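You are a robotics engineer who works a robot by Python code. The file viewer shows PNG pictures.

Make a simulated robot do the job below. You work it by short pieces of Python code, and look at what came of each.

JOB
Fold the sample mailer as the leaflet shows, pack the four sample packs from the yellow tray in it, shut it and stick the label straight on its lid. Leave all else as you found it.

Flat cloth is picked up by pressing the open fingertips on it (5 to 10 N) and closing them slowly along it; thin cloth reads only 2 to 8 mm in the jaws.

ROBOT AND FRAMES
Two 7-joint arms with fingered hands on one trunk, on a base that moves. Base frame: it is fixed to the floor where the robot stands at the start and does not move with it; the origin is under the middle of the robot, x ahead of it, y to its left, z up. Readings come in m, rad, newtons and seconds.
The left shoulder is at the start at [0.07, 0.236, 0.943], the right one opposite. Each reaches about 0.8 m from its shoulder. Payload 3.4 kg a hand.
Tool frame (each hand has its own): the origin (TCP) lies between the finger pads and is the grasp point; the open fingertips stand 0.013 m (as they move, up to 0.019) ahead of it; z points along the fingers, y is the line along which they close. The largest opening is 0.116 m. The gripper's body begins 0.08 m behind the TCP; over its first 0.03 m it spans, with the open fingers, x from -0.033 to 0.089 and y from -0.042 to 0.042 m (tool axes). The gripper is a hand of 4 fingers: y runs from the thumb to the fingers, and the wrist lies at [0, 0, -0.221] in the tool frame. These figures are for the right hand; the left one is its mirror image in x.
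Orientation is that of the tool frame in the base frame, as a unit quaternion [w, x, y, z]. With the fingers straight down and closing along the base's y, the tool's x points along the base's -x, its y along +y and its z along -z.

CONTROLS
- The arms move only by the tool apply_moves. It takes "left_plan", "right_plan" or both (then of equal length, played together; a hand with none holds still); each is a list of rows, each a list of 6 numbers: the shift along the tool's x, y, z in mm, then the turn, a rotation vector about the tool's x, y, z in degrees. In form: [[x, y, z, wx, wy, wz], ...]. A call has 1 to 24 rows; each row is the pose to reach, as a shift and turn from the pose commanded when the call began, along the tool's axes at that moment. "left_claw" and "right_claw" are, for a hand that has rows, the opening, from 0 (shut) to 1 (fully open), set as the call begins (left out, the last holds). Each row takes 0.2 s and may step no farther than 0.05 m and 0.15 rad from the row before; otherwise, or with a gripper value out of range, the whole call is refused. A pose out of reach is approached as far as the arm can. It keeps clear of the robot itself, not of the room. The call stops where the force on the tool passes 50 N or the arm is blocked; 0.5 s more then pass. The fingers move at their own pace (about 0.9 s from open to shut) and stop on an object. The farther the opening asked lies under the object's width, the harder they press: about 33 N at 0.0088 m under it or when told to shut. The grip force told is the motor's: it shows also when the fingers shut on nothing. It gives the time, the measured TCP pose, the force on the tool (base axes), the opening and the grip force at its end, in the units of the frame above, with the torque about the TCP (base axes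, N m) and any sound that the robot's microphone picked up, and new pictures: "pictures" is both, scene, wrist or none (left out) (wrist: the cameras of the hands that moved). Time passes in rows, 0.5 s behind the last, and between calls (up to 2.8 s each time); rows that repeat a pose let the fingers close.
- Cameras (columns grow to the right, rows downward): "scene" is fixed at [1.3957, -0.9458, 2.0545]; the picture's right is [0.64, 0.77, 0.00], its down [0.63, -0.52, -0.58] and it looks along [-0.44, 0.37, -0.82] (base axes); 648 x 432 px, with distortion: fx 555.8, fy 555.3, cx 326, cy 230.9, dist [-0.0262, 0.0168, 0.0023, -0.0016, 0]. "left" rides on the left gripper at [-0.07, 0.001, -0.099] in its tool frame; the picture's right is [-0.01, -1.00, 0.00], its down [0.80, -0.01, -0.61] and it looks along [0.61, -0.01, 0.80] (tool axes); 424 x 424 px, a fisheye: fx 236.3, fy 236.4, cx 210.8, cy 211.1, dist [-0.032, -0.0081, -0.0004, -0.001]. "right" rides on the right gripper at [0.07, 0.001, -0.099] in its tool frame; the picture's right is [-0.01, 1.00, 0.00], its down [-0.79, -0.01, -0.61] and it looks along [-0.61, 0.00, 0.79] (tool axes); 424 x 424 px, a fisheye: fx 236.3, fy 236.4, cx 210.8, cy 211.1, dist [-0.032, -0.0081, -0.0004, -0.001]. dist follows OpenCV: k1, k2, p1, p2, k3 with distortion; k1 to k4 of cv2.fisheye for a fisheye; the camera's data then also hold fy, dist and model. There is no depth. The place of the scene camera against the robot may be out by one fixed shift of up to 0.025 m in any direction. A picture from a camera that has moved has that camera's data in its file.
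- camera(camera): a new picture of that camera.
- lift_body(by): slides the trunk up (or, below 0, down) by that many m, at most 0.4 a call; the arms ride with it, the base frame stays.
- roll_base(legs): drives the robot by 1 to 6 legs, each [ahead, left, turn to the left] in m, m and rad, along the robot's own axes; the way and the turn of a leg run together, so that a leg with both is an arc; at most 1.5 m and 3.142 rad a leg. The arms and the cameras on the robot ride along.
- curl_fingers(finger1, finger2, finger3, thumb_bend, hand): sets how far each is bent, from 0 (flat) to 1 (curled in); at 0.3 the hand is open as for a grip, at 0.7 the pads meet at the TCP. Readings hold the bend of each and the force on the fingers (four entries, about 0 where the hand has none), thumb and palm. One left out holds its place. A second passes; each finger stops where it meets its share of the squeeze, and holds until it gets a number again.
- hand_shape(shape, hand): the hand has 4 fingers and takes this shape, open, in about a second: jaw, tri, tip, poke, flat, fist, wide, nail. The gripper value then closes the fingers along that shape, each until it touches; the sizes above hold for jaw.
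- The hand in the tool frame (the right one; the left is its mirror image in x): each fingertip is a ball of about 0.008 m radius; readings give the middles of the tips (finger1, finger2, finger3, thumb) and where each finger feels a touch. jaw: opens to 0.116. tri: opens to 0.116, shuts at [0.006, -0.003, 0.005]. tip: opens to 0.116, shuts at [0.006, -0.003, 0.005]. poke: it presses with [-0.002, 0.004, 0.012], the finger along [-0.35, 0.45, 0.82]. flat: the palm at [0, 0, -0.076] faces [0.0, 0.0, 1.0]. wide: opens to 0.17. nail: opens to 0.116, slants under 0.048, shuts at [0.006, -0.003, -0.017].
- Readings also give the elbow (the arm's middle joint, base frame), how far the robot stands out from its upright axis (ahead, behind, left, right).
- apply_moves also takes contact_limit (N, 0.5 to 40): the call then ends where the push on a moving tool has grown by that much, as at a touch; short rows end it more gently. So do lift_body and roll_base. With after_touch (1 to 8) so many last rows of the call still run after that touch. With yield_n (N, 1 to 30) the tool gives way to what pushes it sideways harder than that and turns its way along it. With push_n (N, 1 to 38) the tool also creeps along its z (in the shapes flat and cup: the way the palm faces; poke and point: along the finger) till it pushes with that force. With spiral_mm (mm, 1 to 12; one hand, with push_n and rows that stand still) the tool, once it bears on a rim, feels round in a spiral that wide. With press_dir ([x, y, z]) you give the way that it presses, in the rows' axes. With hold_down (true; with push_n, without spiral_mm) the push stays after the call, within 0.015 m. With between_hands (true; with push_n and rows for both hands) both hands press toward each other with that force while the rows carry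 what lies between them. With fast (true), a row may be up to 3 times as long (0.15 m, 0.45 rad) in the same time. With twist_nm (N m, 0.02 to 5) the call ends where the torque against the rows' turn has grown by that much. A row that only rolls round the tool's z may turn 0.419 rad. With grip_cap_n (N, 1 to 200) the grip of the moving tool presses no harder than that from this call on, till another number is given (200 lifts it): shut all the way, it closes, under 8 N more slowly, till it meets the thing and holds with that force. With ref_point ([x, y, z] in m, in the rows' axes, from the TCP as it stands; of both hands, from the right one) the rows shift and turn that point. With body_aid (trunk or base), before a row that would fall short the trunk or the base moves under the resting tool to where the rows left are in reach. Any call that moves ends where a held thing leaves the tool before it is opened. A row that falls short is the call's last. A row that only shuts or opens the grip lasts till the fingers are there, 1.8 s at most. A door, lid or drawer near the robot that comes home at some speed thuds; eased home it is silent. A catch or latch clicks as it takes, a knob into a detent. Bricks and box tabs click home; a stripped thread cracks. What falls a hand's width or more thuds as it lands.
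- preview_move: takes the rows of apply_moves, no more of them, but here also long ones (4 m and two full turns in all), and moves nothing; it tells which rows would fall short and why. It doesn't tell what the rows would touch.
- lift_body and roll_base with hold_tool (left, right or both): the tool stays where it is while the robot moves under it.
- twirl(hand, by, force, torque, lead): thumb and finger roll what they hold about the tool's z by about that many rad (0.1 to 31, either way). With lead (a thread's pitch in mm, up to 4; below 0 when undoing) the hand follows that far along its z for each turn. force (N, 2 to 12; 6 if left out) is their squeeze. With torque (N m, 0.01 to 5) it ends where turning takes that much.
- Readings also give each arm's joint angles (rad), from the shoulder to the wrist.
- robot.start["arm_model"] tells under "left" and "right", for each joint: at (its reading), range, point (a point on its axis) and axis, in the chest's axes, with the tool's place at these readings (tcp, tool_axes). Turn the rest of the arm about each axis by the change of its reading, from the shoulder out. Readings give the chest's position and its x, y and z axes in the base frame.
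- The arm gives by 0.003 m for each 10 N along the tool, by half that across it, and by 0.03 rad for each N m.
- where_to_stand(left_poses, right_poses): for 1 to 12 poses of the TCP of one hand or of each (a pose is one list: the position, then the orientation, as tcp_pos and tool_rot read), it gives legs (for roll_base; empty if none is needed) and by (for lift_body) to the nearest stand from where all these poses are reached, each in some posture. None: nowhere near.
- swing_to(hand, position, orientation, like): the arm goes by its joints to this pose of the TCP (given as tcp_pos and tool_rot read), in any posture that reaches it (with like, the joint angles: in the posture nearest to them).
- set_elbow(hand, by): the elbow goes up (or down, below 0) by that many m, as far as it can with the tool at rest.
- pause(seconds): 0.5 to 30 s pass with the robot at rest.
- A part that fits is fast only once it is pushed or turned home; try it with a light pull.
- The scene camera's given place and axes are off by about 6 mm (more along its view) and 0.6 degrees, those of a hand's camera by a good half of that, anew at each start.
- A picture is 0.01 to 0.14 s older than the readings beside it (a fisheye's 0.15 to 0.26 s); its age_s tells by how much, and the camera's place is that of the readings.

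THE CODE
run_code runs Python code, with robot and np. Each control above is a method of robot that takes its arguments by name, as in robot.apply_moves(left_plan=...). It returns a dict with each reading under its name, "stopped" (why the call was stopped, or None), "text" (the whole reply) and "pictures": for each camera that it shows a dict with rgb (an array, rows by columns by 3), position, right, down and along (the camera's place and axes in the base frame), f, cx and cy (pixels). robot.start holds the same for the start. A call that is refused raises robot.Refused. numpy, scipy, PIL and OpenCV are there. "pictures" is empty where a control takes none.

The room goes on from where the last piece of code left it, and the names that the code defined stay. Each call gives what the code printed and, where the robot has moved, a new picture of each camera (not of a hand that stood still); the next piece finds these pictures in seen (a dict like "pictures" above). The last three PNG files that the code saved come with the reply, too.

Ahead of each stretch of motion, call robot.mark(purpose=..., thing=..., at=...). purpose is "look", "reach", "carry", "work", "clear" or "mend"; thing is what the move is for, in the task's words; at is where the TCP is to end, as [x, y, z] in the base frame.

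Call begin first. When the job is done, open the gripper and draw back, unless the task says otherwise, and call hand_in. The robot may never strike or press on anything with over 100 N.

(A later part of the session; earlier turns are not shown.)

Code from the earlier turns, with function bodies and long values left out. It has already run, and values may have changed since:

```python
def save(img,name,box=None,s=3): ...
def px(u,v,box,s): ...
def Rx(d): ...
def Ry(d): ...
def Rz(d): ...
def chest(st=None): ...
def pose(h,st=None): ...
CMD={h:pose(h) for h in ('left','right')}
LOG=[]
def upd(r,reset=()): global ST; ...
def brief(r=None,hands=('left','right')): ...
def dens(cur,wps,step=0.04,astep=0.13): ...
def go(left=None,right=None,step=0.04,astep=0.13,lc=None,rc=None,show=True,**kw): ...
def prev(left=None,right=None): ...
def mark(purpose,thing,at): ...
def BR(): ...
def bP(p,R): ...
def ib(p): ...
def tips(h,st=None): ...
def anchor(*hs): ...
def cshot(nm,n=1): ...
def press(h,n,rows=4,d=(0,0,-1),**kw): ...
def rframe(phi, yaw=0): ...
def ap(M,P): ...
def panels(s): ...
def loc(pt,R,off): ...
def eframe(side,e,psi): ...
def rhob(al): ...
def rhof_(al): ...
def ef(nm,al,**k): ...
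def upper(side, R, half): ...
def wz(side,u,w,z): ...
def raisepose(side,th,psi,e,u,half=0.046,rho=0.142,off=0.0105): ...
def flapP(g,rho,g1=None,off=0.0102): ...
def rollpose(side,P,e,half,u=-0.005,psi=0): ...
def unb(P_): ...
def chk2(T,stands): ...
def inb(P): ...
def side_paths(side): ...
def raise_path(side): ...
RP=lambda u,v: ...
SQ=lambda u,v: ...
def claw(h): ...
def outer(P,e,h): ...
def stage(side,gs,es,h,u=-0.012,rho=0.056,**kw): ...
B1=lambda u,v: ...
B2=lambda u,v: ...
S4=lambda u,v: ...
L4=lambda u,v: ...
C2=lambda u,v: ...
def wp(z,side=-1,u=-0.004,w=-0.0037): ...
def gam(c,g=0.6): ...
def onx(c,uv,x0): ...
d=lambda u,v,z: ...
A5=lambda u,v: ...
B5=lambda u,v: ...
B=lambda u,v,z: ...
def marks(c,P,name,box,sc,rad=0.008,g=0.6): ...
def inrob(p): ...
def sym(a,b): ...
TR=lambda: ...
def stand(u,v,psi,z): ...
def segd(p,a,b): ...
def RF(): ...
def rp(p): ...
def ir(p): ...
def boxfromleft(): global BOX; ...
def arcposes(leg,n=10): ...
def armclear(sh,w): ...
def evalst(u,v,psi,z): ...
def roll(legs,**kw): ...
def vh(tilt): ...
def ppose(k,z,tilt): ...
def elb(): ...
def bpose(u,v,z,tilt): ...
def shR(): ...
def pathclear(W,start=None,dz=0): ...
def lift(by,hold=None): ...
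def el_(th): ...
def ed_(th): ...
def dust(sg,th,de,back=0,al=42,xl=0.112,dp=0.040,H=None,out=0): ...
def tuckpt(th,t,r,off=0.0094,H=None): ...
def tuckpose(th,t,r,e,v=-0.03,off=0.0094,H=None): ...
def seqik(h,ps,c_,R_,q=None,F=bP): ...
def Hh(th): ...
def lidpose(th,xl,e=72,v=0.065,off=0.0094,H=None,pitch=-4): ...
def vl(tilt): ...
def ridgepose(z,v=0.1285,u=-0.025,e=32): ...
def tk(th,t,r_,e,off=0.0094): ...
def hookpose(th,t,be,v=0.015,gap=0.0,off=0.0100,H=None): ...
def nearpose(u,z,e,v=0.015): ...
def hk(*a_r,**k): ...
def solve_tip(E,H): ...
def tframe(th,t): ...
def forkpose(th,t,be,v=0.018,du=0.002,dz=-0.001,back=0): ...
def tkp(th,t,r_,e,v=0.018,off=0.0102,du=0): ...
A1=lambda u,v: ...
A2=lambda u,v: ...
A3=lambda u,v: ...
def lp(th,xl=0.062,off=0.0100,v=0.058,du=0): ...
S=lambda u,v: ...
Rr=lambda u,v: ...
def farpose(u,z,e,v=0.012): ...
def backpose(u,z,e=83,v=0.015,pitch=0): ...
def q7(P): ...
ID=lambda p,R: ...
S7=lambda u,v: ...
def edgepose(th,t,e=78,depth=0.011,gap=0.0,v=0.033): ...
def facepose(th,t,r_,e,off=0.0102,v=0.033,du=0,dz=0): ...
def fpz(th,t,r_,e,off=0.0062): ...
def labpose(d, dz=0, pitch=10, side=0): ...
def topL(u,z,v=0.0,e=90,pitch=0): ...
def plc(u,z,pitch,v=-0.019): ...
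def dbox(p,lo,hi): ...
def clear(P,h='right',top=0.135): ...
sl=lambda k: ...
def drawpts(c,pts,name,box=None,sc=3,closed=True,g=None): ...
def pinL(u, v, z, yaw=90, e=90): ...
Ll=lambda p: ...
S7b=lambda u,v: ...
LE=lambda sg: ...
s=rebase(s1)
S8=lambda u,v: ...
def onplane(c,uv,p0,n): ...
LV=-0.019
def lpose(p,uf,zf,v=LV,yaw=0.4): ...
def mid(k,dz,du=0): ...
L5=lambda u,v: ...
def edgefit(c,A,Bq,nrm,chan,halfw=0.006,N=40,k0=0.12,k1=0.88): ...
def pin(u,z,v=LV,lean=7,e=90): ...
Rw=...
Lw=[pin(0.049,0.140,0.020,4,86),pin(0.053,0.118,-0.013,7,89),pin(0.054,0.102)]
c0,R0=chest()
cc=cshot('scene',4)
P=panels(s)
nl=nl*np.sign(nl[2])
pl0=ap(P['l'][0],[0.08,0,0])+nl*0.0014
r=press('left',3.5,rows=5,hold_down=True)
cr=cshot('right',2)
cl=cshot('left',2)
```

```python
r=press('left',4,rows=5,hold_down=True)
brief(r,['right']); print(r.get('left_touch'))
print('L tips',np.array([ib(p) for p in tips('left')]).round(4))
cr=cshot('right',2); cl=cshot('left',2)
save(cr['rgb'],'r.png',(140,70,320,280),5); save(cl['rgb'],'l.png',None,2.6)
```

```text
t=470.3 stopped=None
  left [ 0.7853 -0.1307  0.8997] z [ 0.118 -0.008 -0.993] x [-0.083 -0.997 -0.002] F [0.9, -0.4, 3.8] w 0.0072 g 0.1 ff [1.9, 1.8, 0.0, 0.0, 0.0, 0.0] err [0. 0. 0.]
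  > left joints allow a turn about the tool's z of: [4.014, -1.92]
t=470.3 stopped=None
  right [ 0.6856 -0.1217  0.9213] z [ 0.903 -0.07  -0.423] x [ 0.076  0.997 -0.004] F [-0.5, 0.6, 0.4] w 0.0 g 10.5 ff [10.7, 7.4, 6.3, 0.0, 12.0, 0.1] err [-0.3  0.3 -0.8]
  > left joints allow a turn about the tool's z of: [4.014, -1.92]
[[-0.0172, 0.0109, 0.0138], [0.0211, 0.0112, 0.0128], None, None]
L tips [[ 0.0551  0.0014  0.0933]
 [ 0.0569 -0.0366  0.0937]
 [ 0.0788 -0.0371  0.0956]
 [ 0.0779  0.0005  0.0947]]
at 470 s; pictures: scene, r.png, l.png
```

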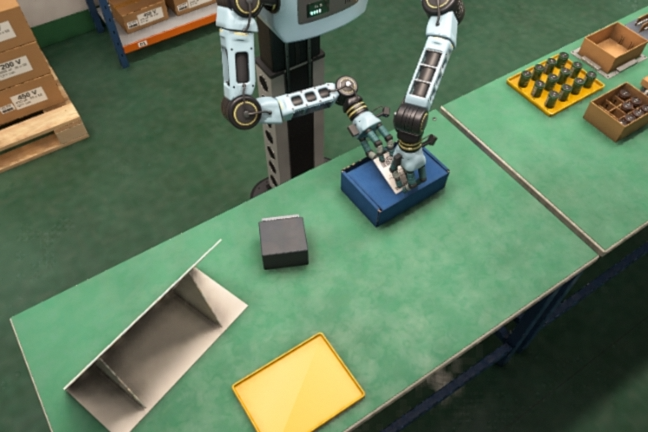

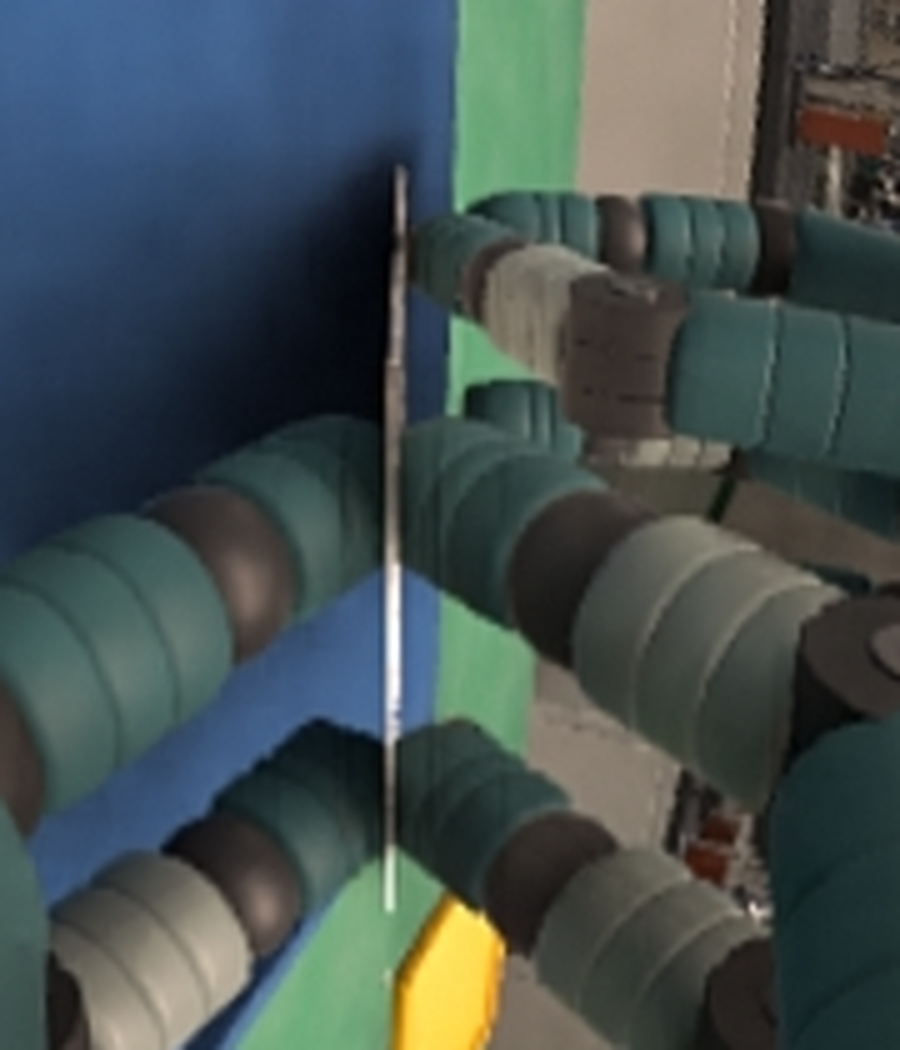

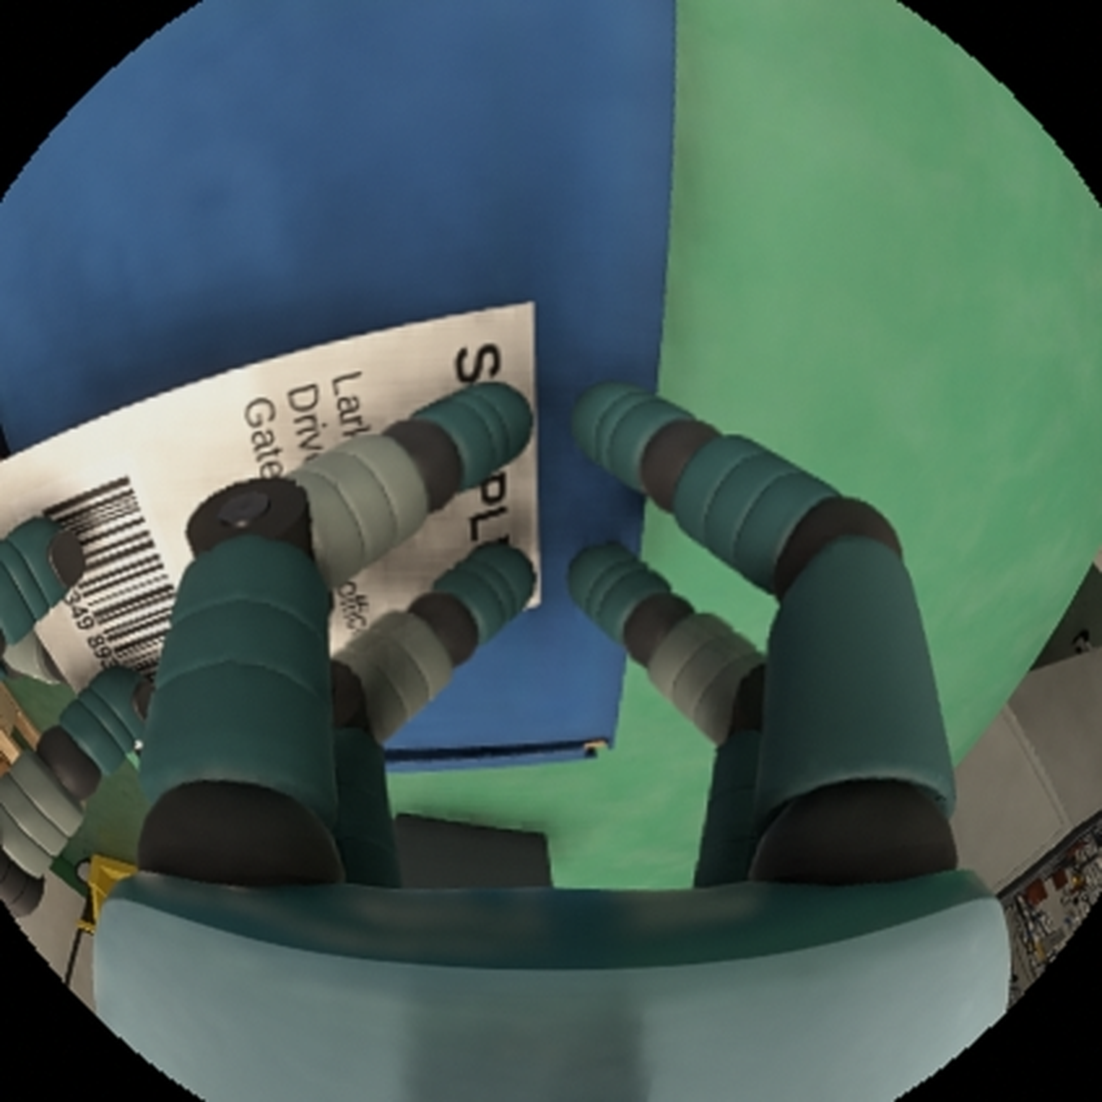

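```python
p,R=pose('right')
for nm,uv in dict(kn_shut=(326,562),j1_shut=(478,472),kn_open=(250,572),j1_open=(398,483)).items():
    print(nm,(R.T@(onplane(cr,Rr(*uv),p+R[:,0]*0.019,R[:,0])-p)).round(4))
def pinch(u,z,pt): return bP(*loc([u,LV+0.0015,z],rframe(pt,0.5),[0,0,0.004]))
print(ib(CMD['right'][0]+CMD['right'][1]@[0,0,0.004]).round(4))
Rw=[pinch(-0.031,0.1195,28),pinch(-0.035,0.114,35),pinch(-0.044,0.1085,42),pinch(-0.058,0.107,45),pinch(-0.080,0.112,45),pinch(-0.118,0.135,42)]
def lowclr(P,kn,j1,ball):
    pts=[(np.array(ball),0.010),(np.array(j1),0.0085),((np.array(j1)+kn)/2,0.0095),(np.array(kn),0.011),((np.array(kn)+[0,-0.03,-0.085])/2,0.0105)]
    return round(1000*min(min(dbox(ib(P[0]+P[1]@q),[-0.0915,-1,0],[-0.088,1,0.081]),dbox(ib(P[0]+P[1]@q),[-0.076,-1,0],[0,1,0.078]))-rad for q,rad in pts),1)
c0,R0=chest(); print(seqik('right',list(enumerate(Rw)),c0,R0,F=ID))
```

```text
kn_shut [ 0.019  -0.0334 -0.0364]
j1_shut [ 0.019  -0.015  -0.0135]
kn_open [ 0.019  -0.0444 -0.0386]
j1_open [ 0.019  -0.0274 -0.0164]
[-0.0305 -0.0175  0.1189]
0:0.59(j4) 1:0.56(j4) 2:0.53(j4) 3:0.50(j4) 4:0.43(j4) 5:0.31(j4)
at 470 s; pictures: none, as the robot has not moved
```

```python
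Rw=[pinch(-0.031,0.1190,28),pinch(-0.035,0.1125,35),pinch(-0.044,0.1060,42),pinch(-0.058,0.1050,45),pinch(-0.080,0.110,45),pinch(-0.118,0.135,42)]
dd=dens(CMD,{'right':Rw},[0.005,0.005,0.005,0.006,0.012,0.025],0.07)['right']
cl_=[lowclr(P,np.array([0,-0.0405,-0.038]),[0,-0.023,-0.015],[0,-0.015,0.005]) for P in dd]; print(cl_)
assert min(cl_)>3.5
mark('clear','label (let its near end down and draw out)',Rw[-1][0])
r=go(right=Rw,step=[0.005,0.005,0.005,0.006,0.012,0.025],astep=0.07,rc=0.12)
brief(r,['left']); print(r.get('left_touch'))
print('L tips',np.array([ib(p) for p in tips('left')]).round(4))
cr=cshot('right',2); cl=cshot('left',2); cc=cshot('scene',4)
save(cr['rgb'],'r.png',None,2.6); save(cl['rgb'],'l.png',None,2.6); save(cc['rgb'],'s.png',(330,115,455,230),8)
```

```text
[np.float64(11.0), np.float64(11.2), np.float64(11.4), np.float64(9.8), np.float64(8.0), np.float64(6.2), np.float64(6.0), np.float64(5.8), np.float64(5.7), np.float64(7.7), np.float64(7.7), np.float64(24.5), np.float64(45.3)]
t=474.1 stopped=None
  right [ 0.6025 -0.1152  0.9394] z [ 0.741 -0.064 -0.669] x [ 0.081  0.997 -0.006] F [0.0, 0.2, -0.4] w 0.0134 g 0.1 ff [0.0, 0.0, 0.1, 0.0, 0.0, 0.0] err [ 3.2 -0.4  0.2]
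  > right joints allow a turn about the tool's z of: [2.269, -5.76]
t=474.1 stopped=None
  left [ 0.7848 -0.1296  0.8957] z [ 0.12  -0.006 -0.993] x [-0.083 -0.997 -0.004] F [-1.2, -0.4, 4.1] w 0.0072 g 0.1 ff [2.2, 1.8, 0.0, 0.0, 0.1, 0.0] err [-0.5  1.1 -4. ]
  > right joints allow a turn about the tool's z of: [2.269, -5.76]
[[-0.0177, 0.0136, 0.0134], [0.0194, 0.0128, 0.0145], None, None]
L tips [[ 0.0537  0.002   0.0883]
 [ 0.0534 -0.0362  0.0882]
 [ 0.0782 -0.036   0.0916]
 [ 0.0773  0.0016  0.0907]]
at 474 s; pictures: scene, right, left, r.png, l.png, s.png
```

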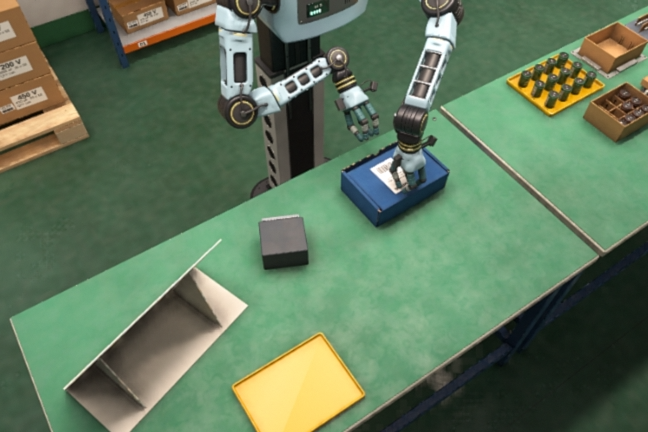

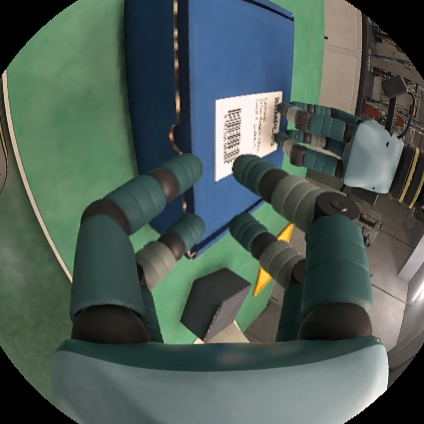

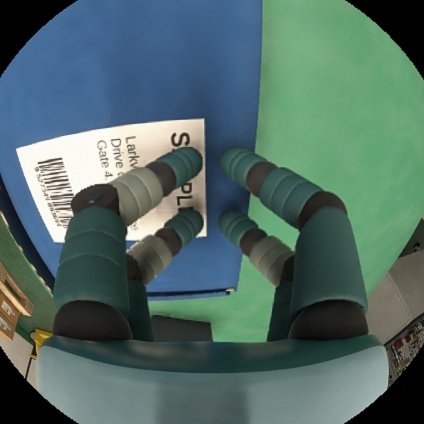

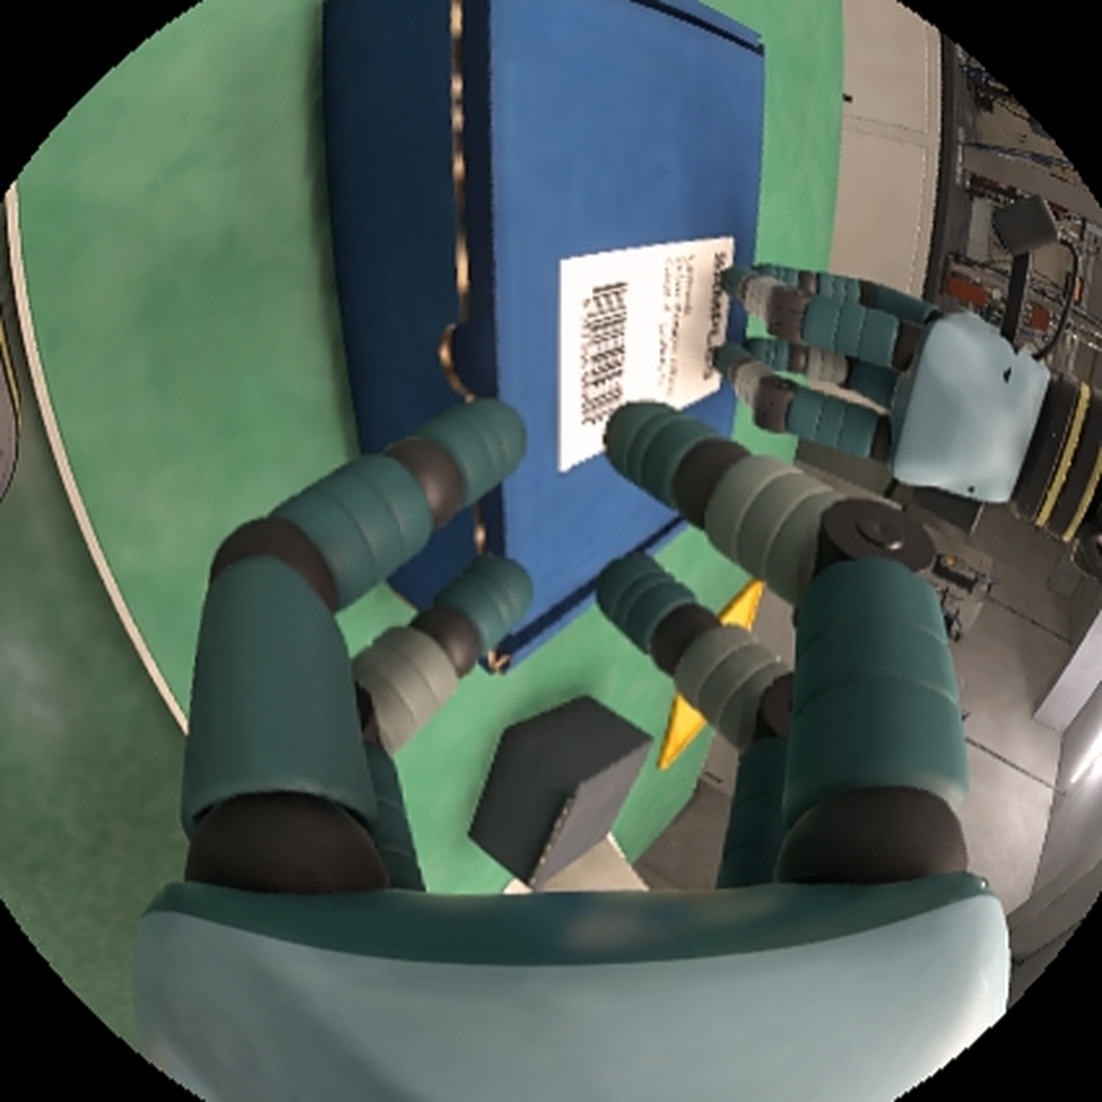

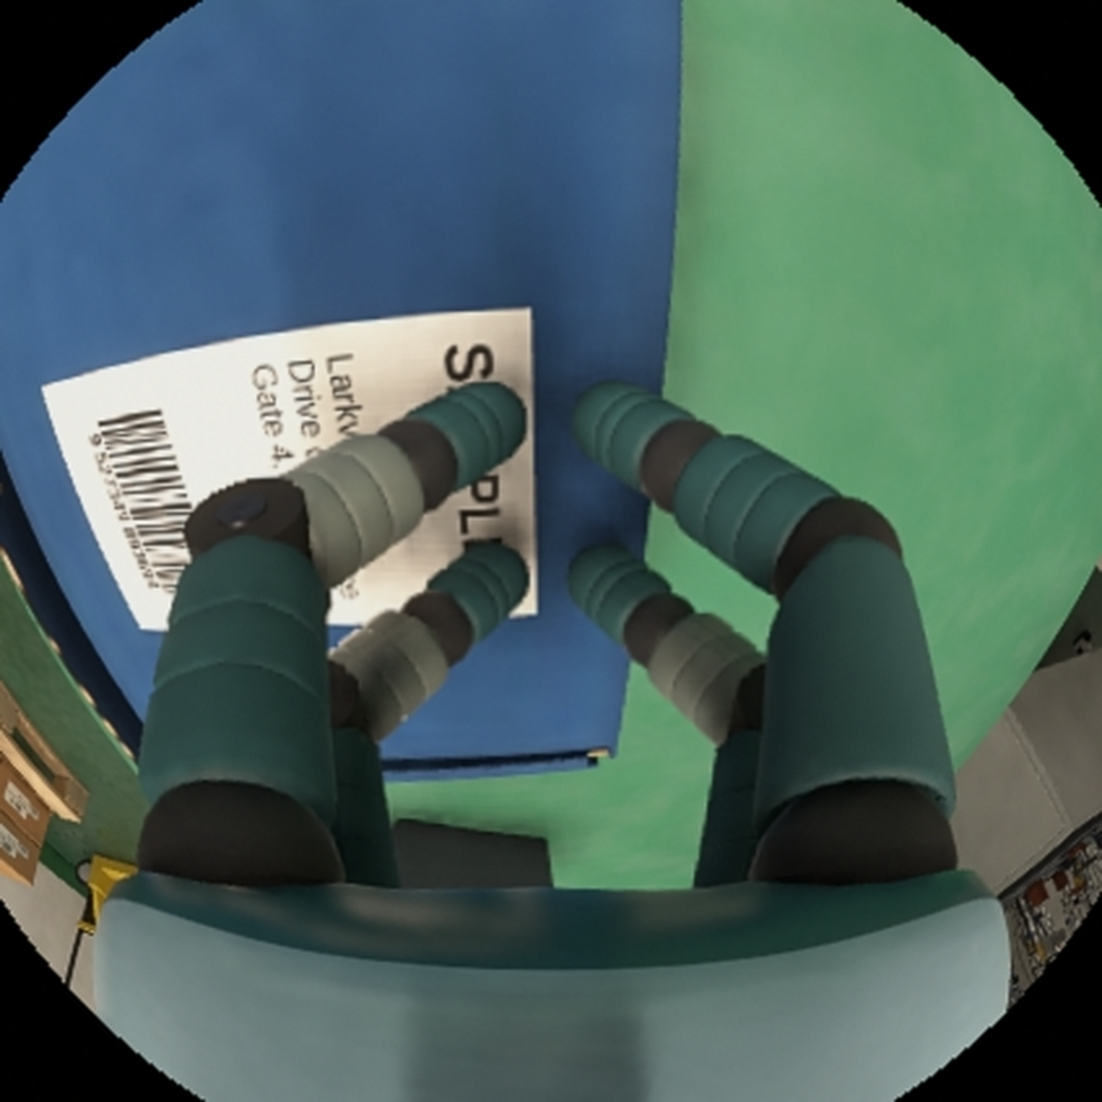

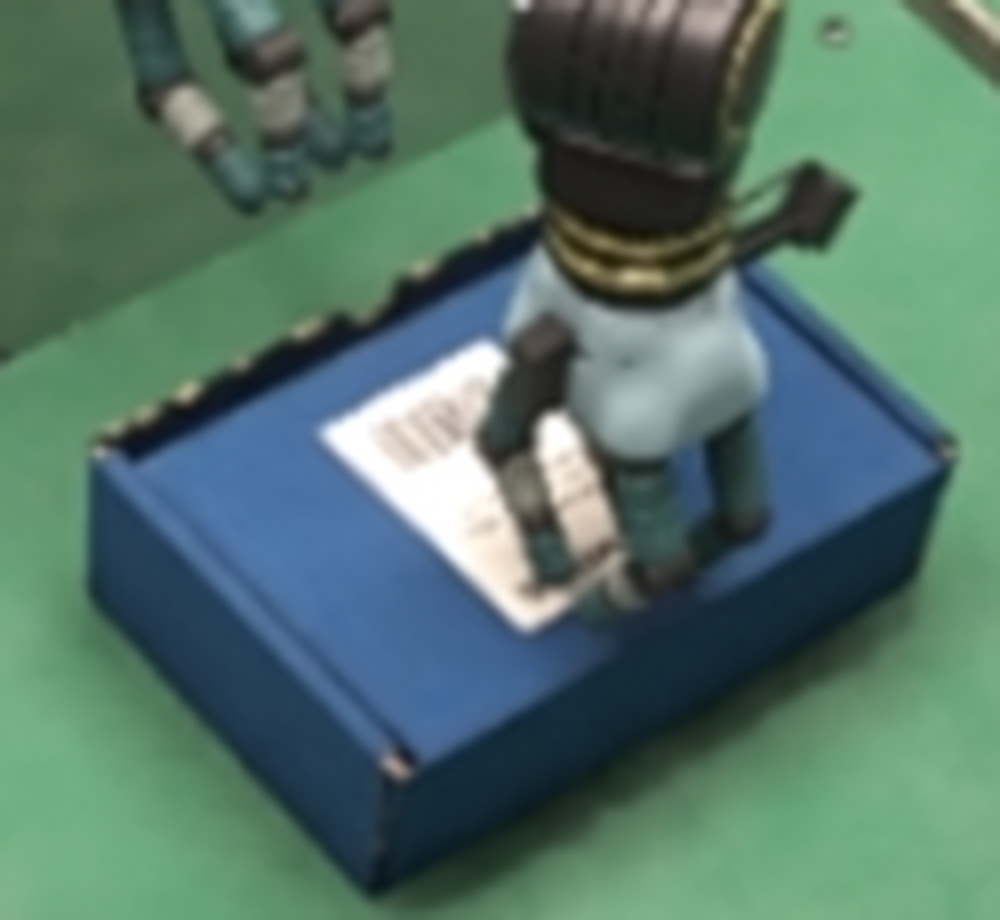

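```python
def lidpt(c,uv): return ib(onplane(c,uv,pl0,nl))[:2].round(4)
print('right cam',[lidpt(cr,Rr(*q)) for q in[(561,260),(559,472),(733,238)]])
print('left cam',[lidpt(cl,Rr(*q)) for q in[(42,387),(139,629),(531,308),(537,613)]])
CRa=cr
def wipe(du,n,rows,still=0,dv=0):
    p,R=CMD['left']; D=BR()@np.array([du,dv,du*np.tan(np.radians(1.8))])
    pl=[[0]*6]*still+[[float(x) for x in R.T@D*1000*(k+1)/rows]+[0,0,0] for k in range(rows)]
    pd=[float(x) for x in R.T@np.array([0,0,-1.])]
    r=upd(robot.apply_moves(left_plan=pl,push_n=n,press_dir=pd)); LOG.append(r); anchor('left'); brief(r,['left']); print('L tips',np.array([ib(p) for p in tips('left')]).round(4)); return r
anchor('left')
mark('work','label (smooth it down)',pin(-0.042,0.086)[0])
r=wipe(-0.018,8,4,still=3)
cr=cshot('right',2)
save(np.concatenate([CRa['rgb'][70:200,190:320],cr['rgb'][70:200,190:320]],1),'r.png',None,5)
```

```text
right cam [array([-0.0508,  0.0189]), array([-0.0511, -0.0569]), array([0.0611, 0.0196])]
left cam [array([-0.0508,  0.0193]), array([-0.0516, -0.0574]), array([0.0641, 0.0203]), array([ 0.0645, -0.0558])]
t=476.1 stopped=None
  left [ 0.7685 -0.1299  0.8944] z [ 0.121 -0.008 -0.993] x [-0.082 -0.997 -0.002] F [3.3, 0.0, 9.5] w 0.0071 g 0.0 ff [4.0, 4.4, 0.0, 0.0, 0.1, 0.1] err [0. 0. 0.]
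  > left joints allow a turn about the tool's z of: [4.189, -1.92]
L tips [[ 0.0388  0.      0.0882]
 [ 0.0403 -0.0379  0.0878]
 [ 0.0621 -0.0377  0.0903]
 [ 0.0611 -0.      0.0894]]
at 476 s; pictures: scene, left, r.png
```

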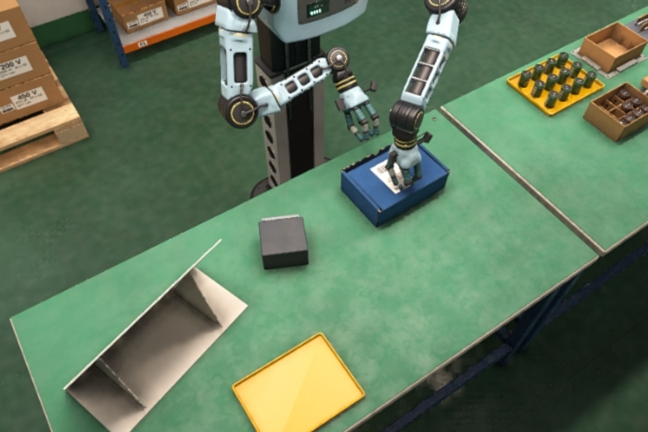

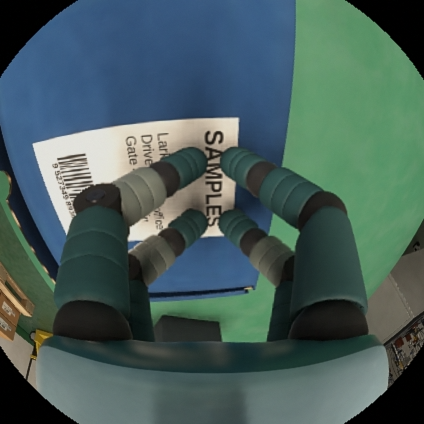

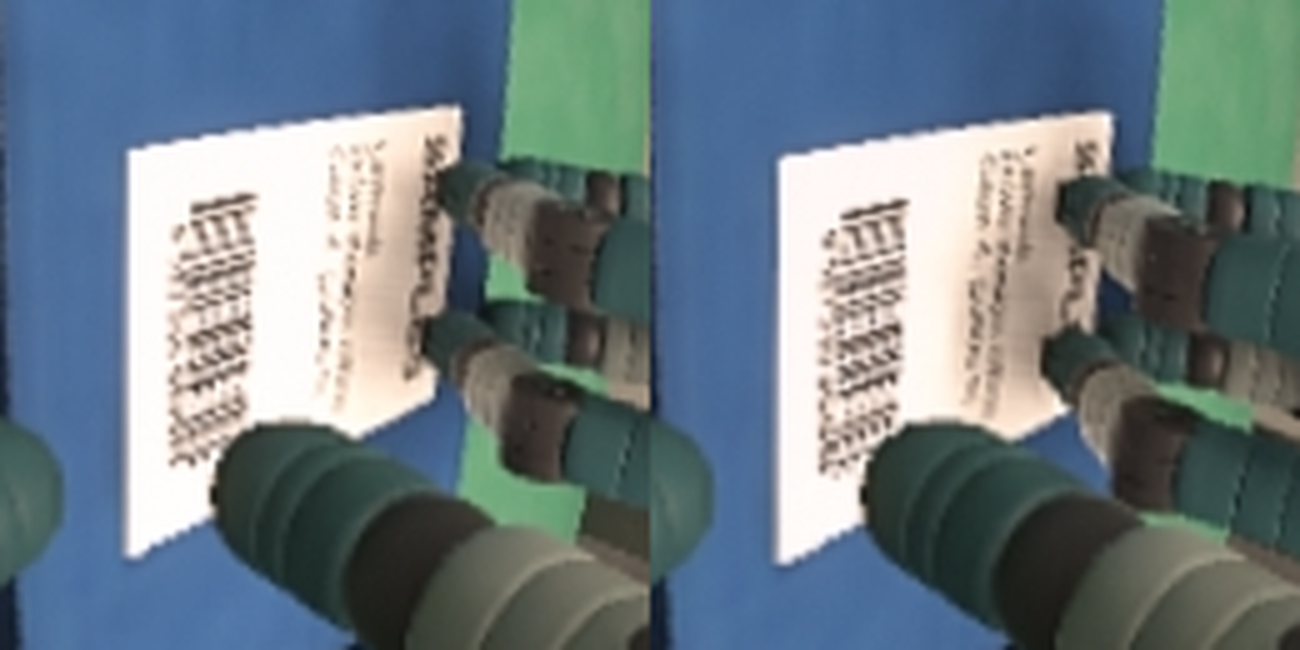

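```python
p,R=CMD['left']; du=-0.082; D=BR()@np.array([du,-0.0005,du*np.tan(np.radians(1.8))]); N=16
pl=[[float(x) for x in R.T@D*1000*min(1,(k+1)/N)]+[0,0,0] for k in range(N+2)]
r=upd(robot.apply_moves(left_plan=pl,push_n=8,press_dir=[float(x) for x in R.T@np.array([0,0,-1.])])); LOG.append(r); anchor('left'); brief(r,['left'])
print('L tips',np.array([ib(p) for p in tips('left')]).round(4)); print(r.get('left_touch'))
cr=cshot('right',2); cl=cshot('left',2); cc=cshot('scene',4)
save(cr['rgb'],'r.png',None,2.6); save(cl['rgb'],'l.png',None,2.6); save(cc['rgb'],'s.png',(330,115,455,230),8)
```

```text
t=479.9 stopped=None
  left [ 0.6882 -0.1231  0.8933] z [ 0.121 -0.011 -0.993] x [-0.082 -0.997  0.001] F [2.8, 0.3, 8.6] w 0.0069 g 0.2 ff [4.6, 4.4, 0.0, 0.1, 0.0, 0.0] err [0. 0. 0.]
  > left joints allow a turn about the tool's z of: [4.538, -1.396]
L tips [[-0.0435  0.0008  0.0862]
 [-0.0437 -0.0383  0.0856]
 [-0.0185 -0.0375  0.0893]
 [-0.0195  0.0001  0.0882]]
[[-0.0181, 0.0131, 0.0135], [0.0184, 0.0126, 0.0139], None, None]
at 480 s; pictures: scene, left, r.png, l.png, s.png
```

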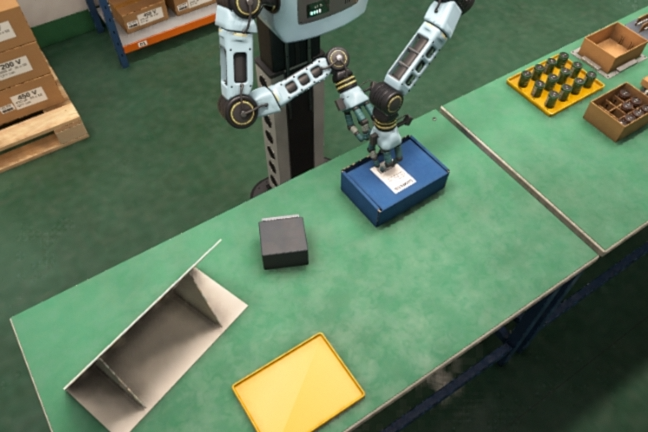

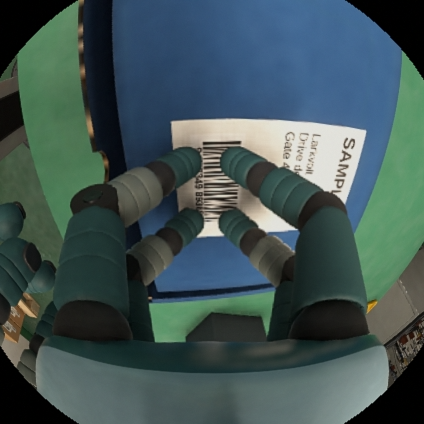

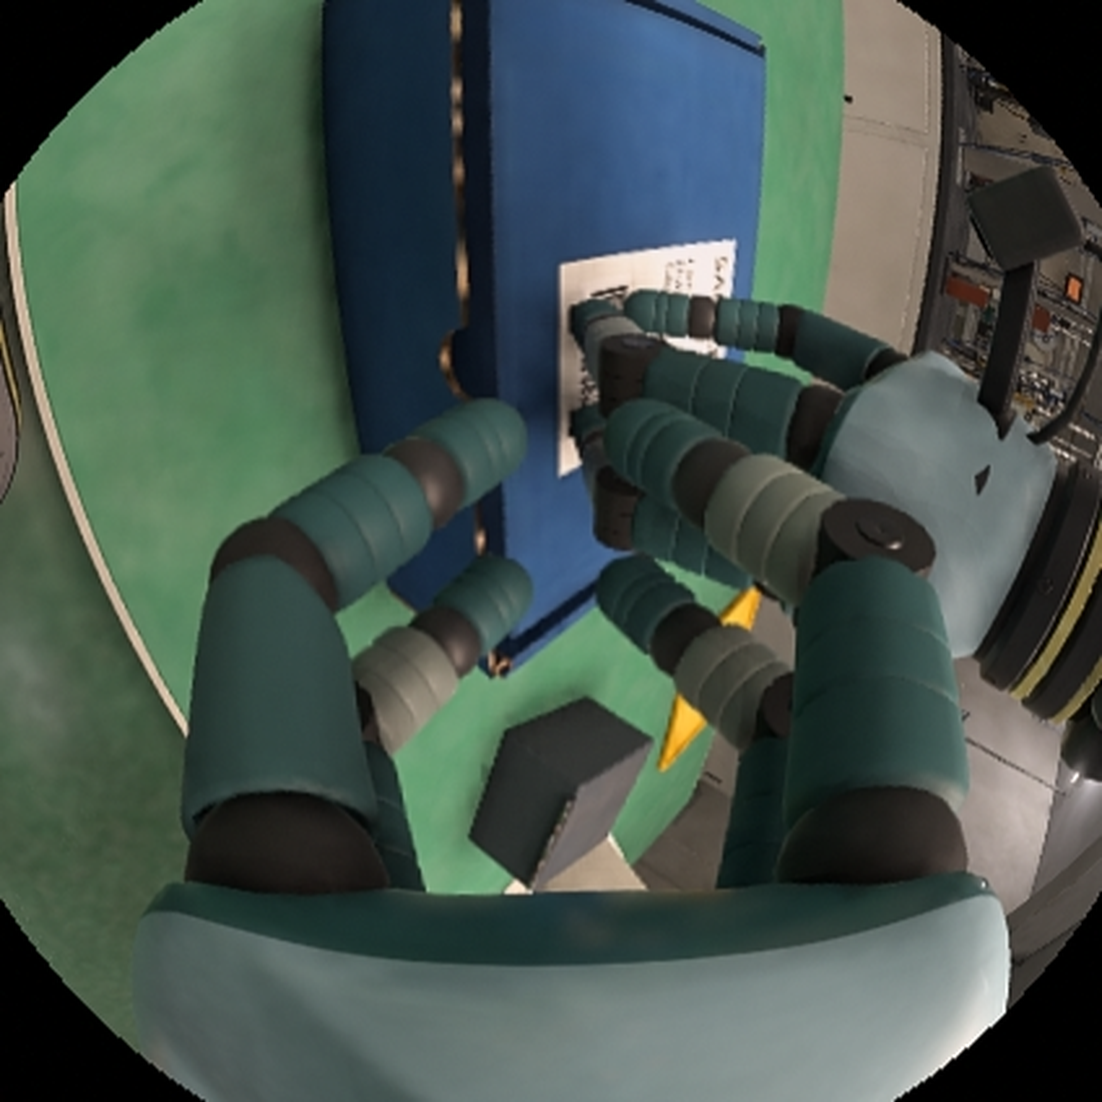

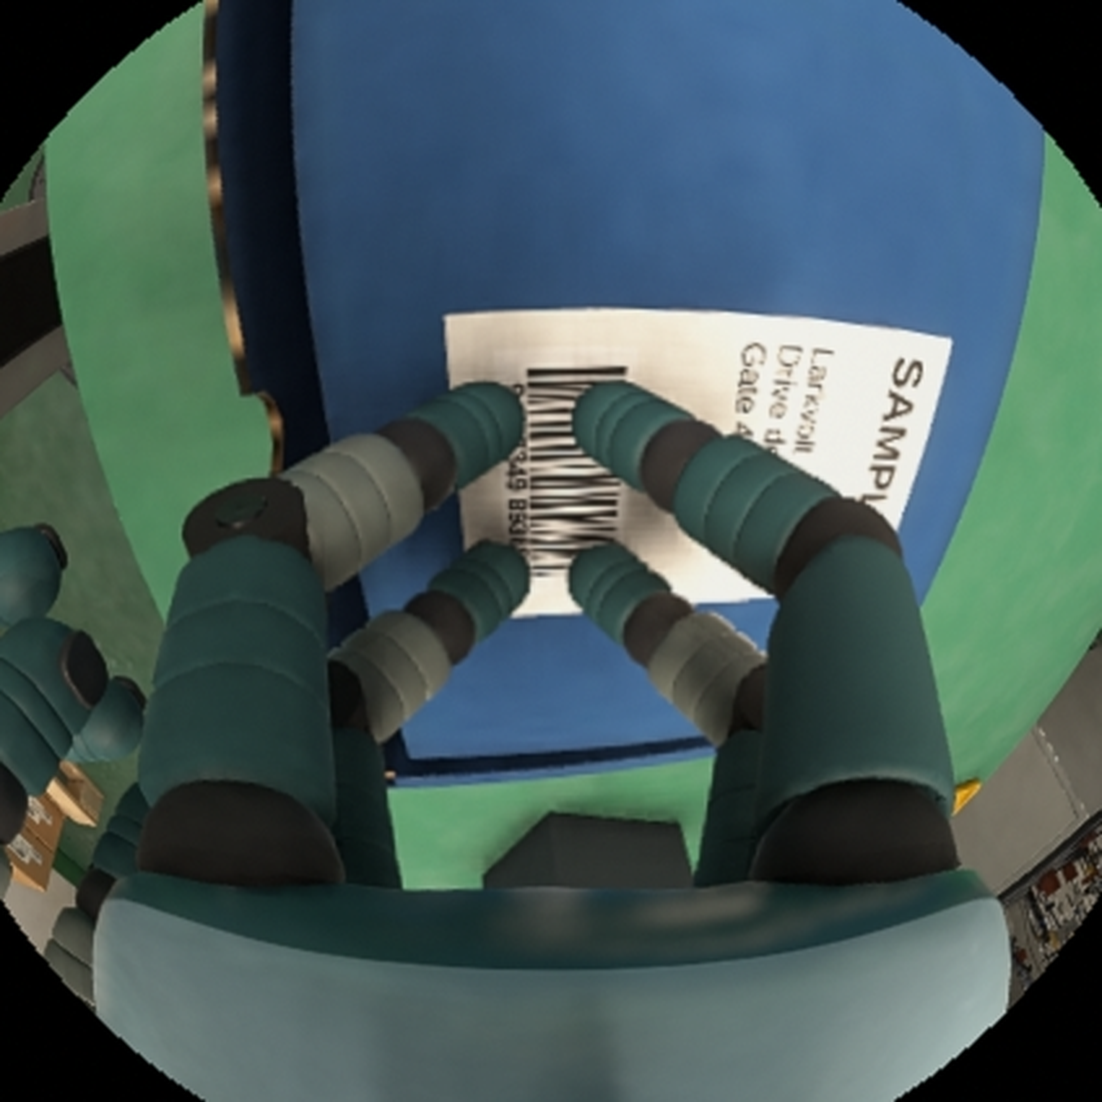

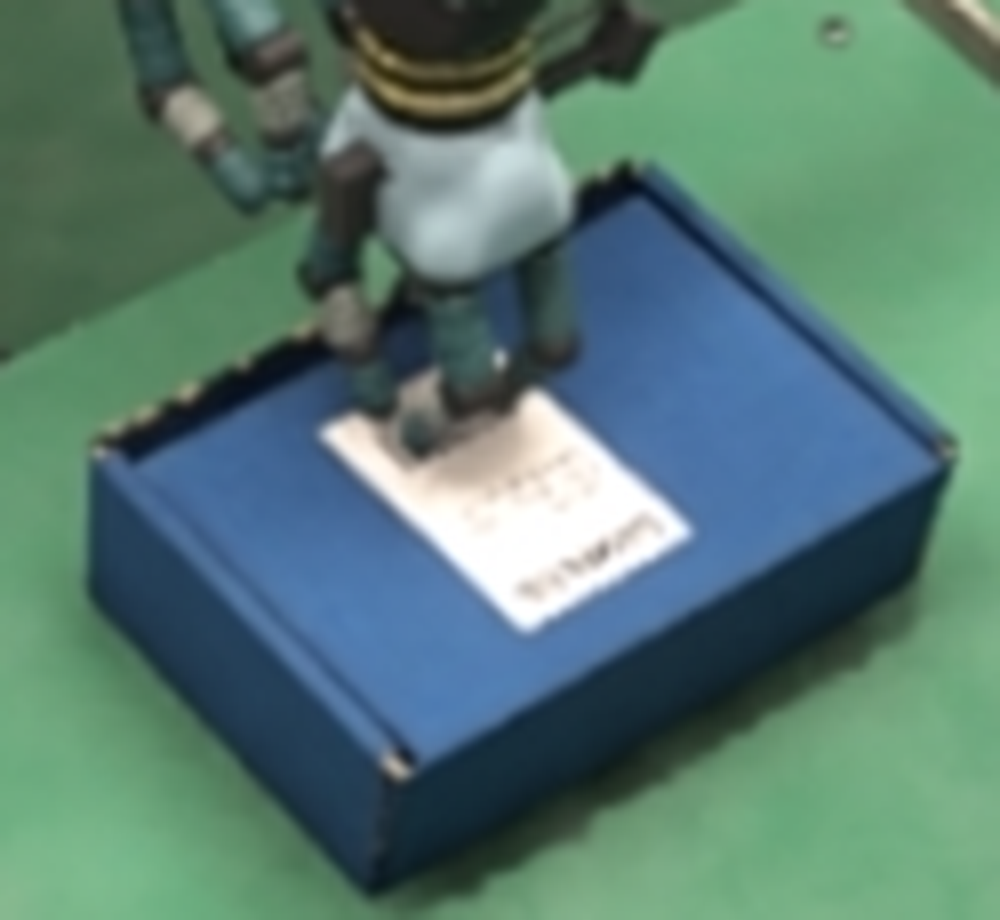

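```python
Lw=[pin(-0.0435,0.100),pin(-0.035,0.135,0.005,6,88),pin(-0.020,0.170,0.050,5,84)]
Rw=[pinch(-0.124,0.137,41),bP(*loc([-0.135,-0.045,0.137],rframe(36,0),[0,0,0.004])),bP(*loc([-0.145,-0.090,0.137],rframe(30,0),[0,0,0.004]))]
Rfin=bP(*loc([-0.165,-0.19,0.145],rframe(18,0),[0,0,0.004])); Lfin=pin(-0.07,0.23,0.21,12,72)
c0,R0=chest(); print(seqik('right',list(enumerate(Rw+[Rfin])),c0,R0,F=ID)); print(seqik('left',list(enumerate(Lw+[Lfin])),c0,R0,F=ID))
mark('clear','mailer with label',Lw[-1][0])
r=go(left=Lw,right=Rw,step=[0.008,0.025,0.03])
cr=cshot('right',2); cl=cshot('left',3); cc=cshot('scene',6)
save(cr['rgb'],'r.png',None,2.6); save(cl['rgb'],'l.png',None,2.6); save(cc['rgb'],'s.png',(330,115,455,230),8)
```

```text
0:0.30(j4) 1:0.25(j4) 2:0.19(j4) 3:0.17(j4)
0:0.59(j2) 1:0.71(j6) 2:0.73(j6) 3:0.24(j4)
t=481.7 stopped=None
  left [ 0.7137 -0.0567  0.9737] z [ 0.071 -0.113 -0.991] x [-0.09  -0.99   0.107] F [-0.5, -0.9, -0.4] w 0.0069 g 0.1 ff [0.0, 0.0, 0.0, 0.0, 0.0, 0.0] err [-3.4 -0.3 -2.8]
  right [ 0.5676 -0.185   0.9401] z [ 0.863 -0.07  -0.499] x [ 0.078  0.997 -0.005] F [-0.1, 0.4, 0.3] w 0.0134 g 0.1 ff [0.0, 0.0, 0.0, 0.0, 0.1, 0.0] err [ 1.6 -0.2 -0.4]
  > left joints allow a turn about the tool's z of: [4.189, -1.92]
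  > right joints allow a turn about the tool's z of: [2.269, -5.585]
at 482 s; pictures: scene, right, left, r.png, l.png, s.png
```

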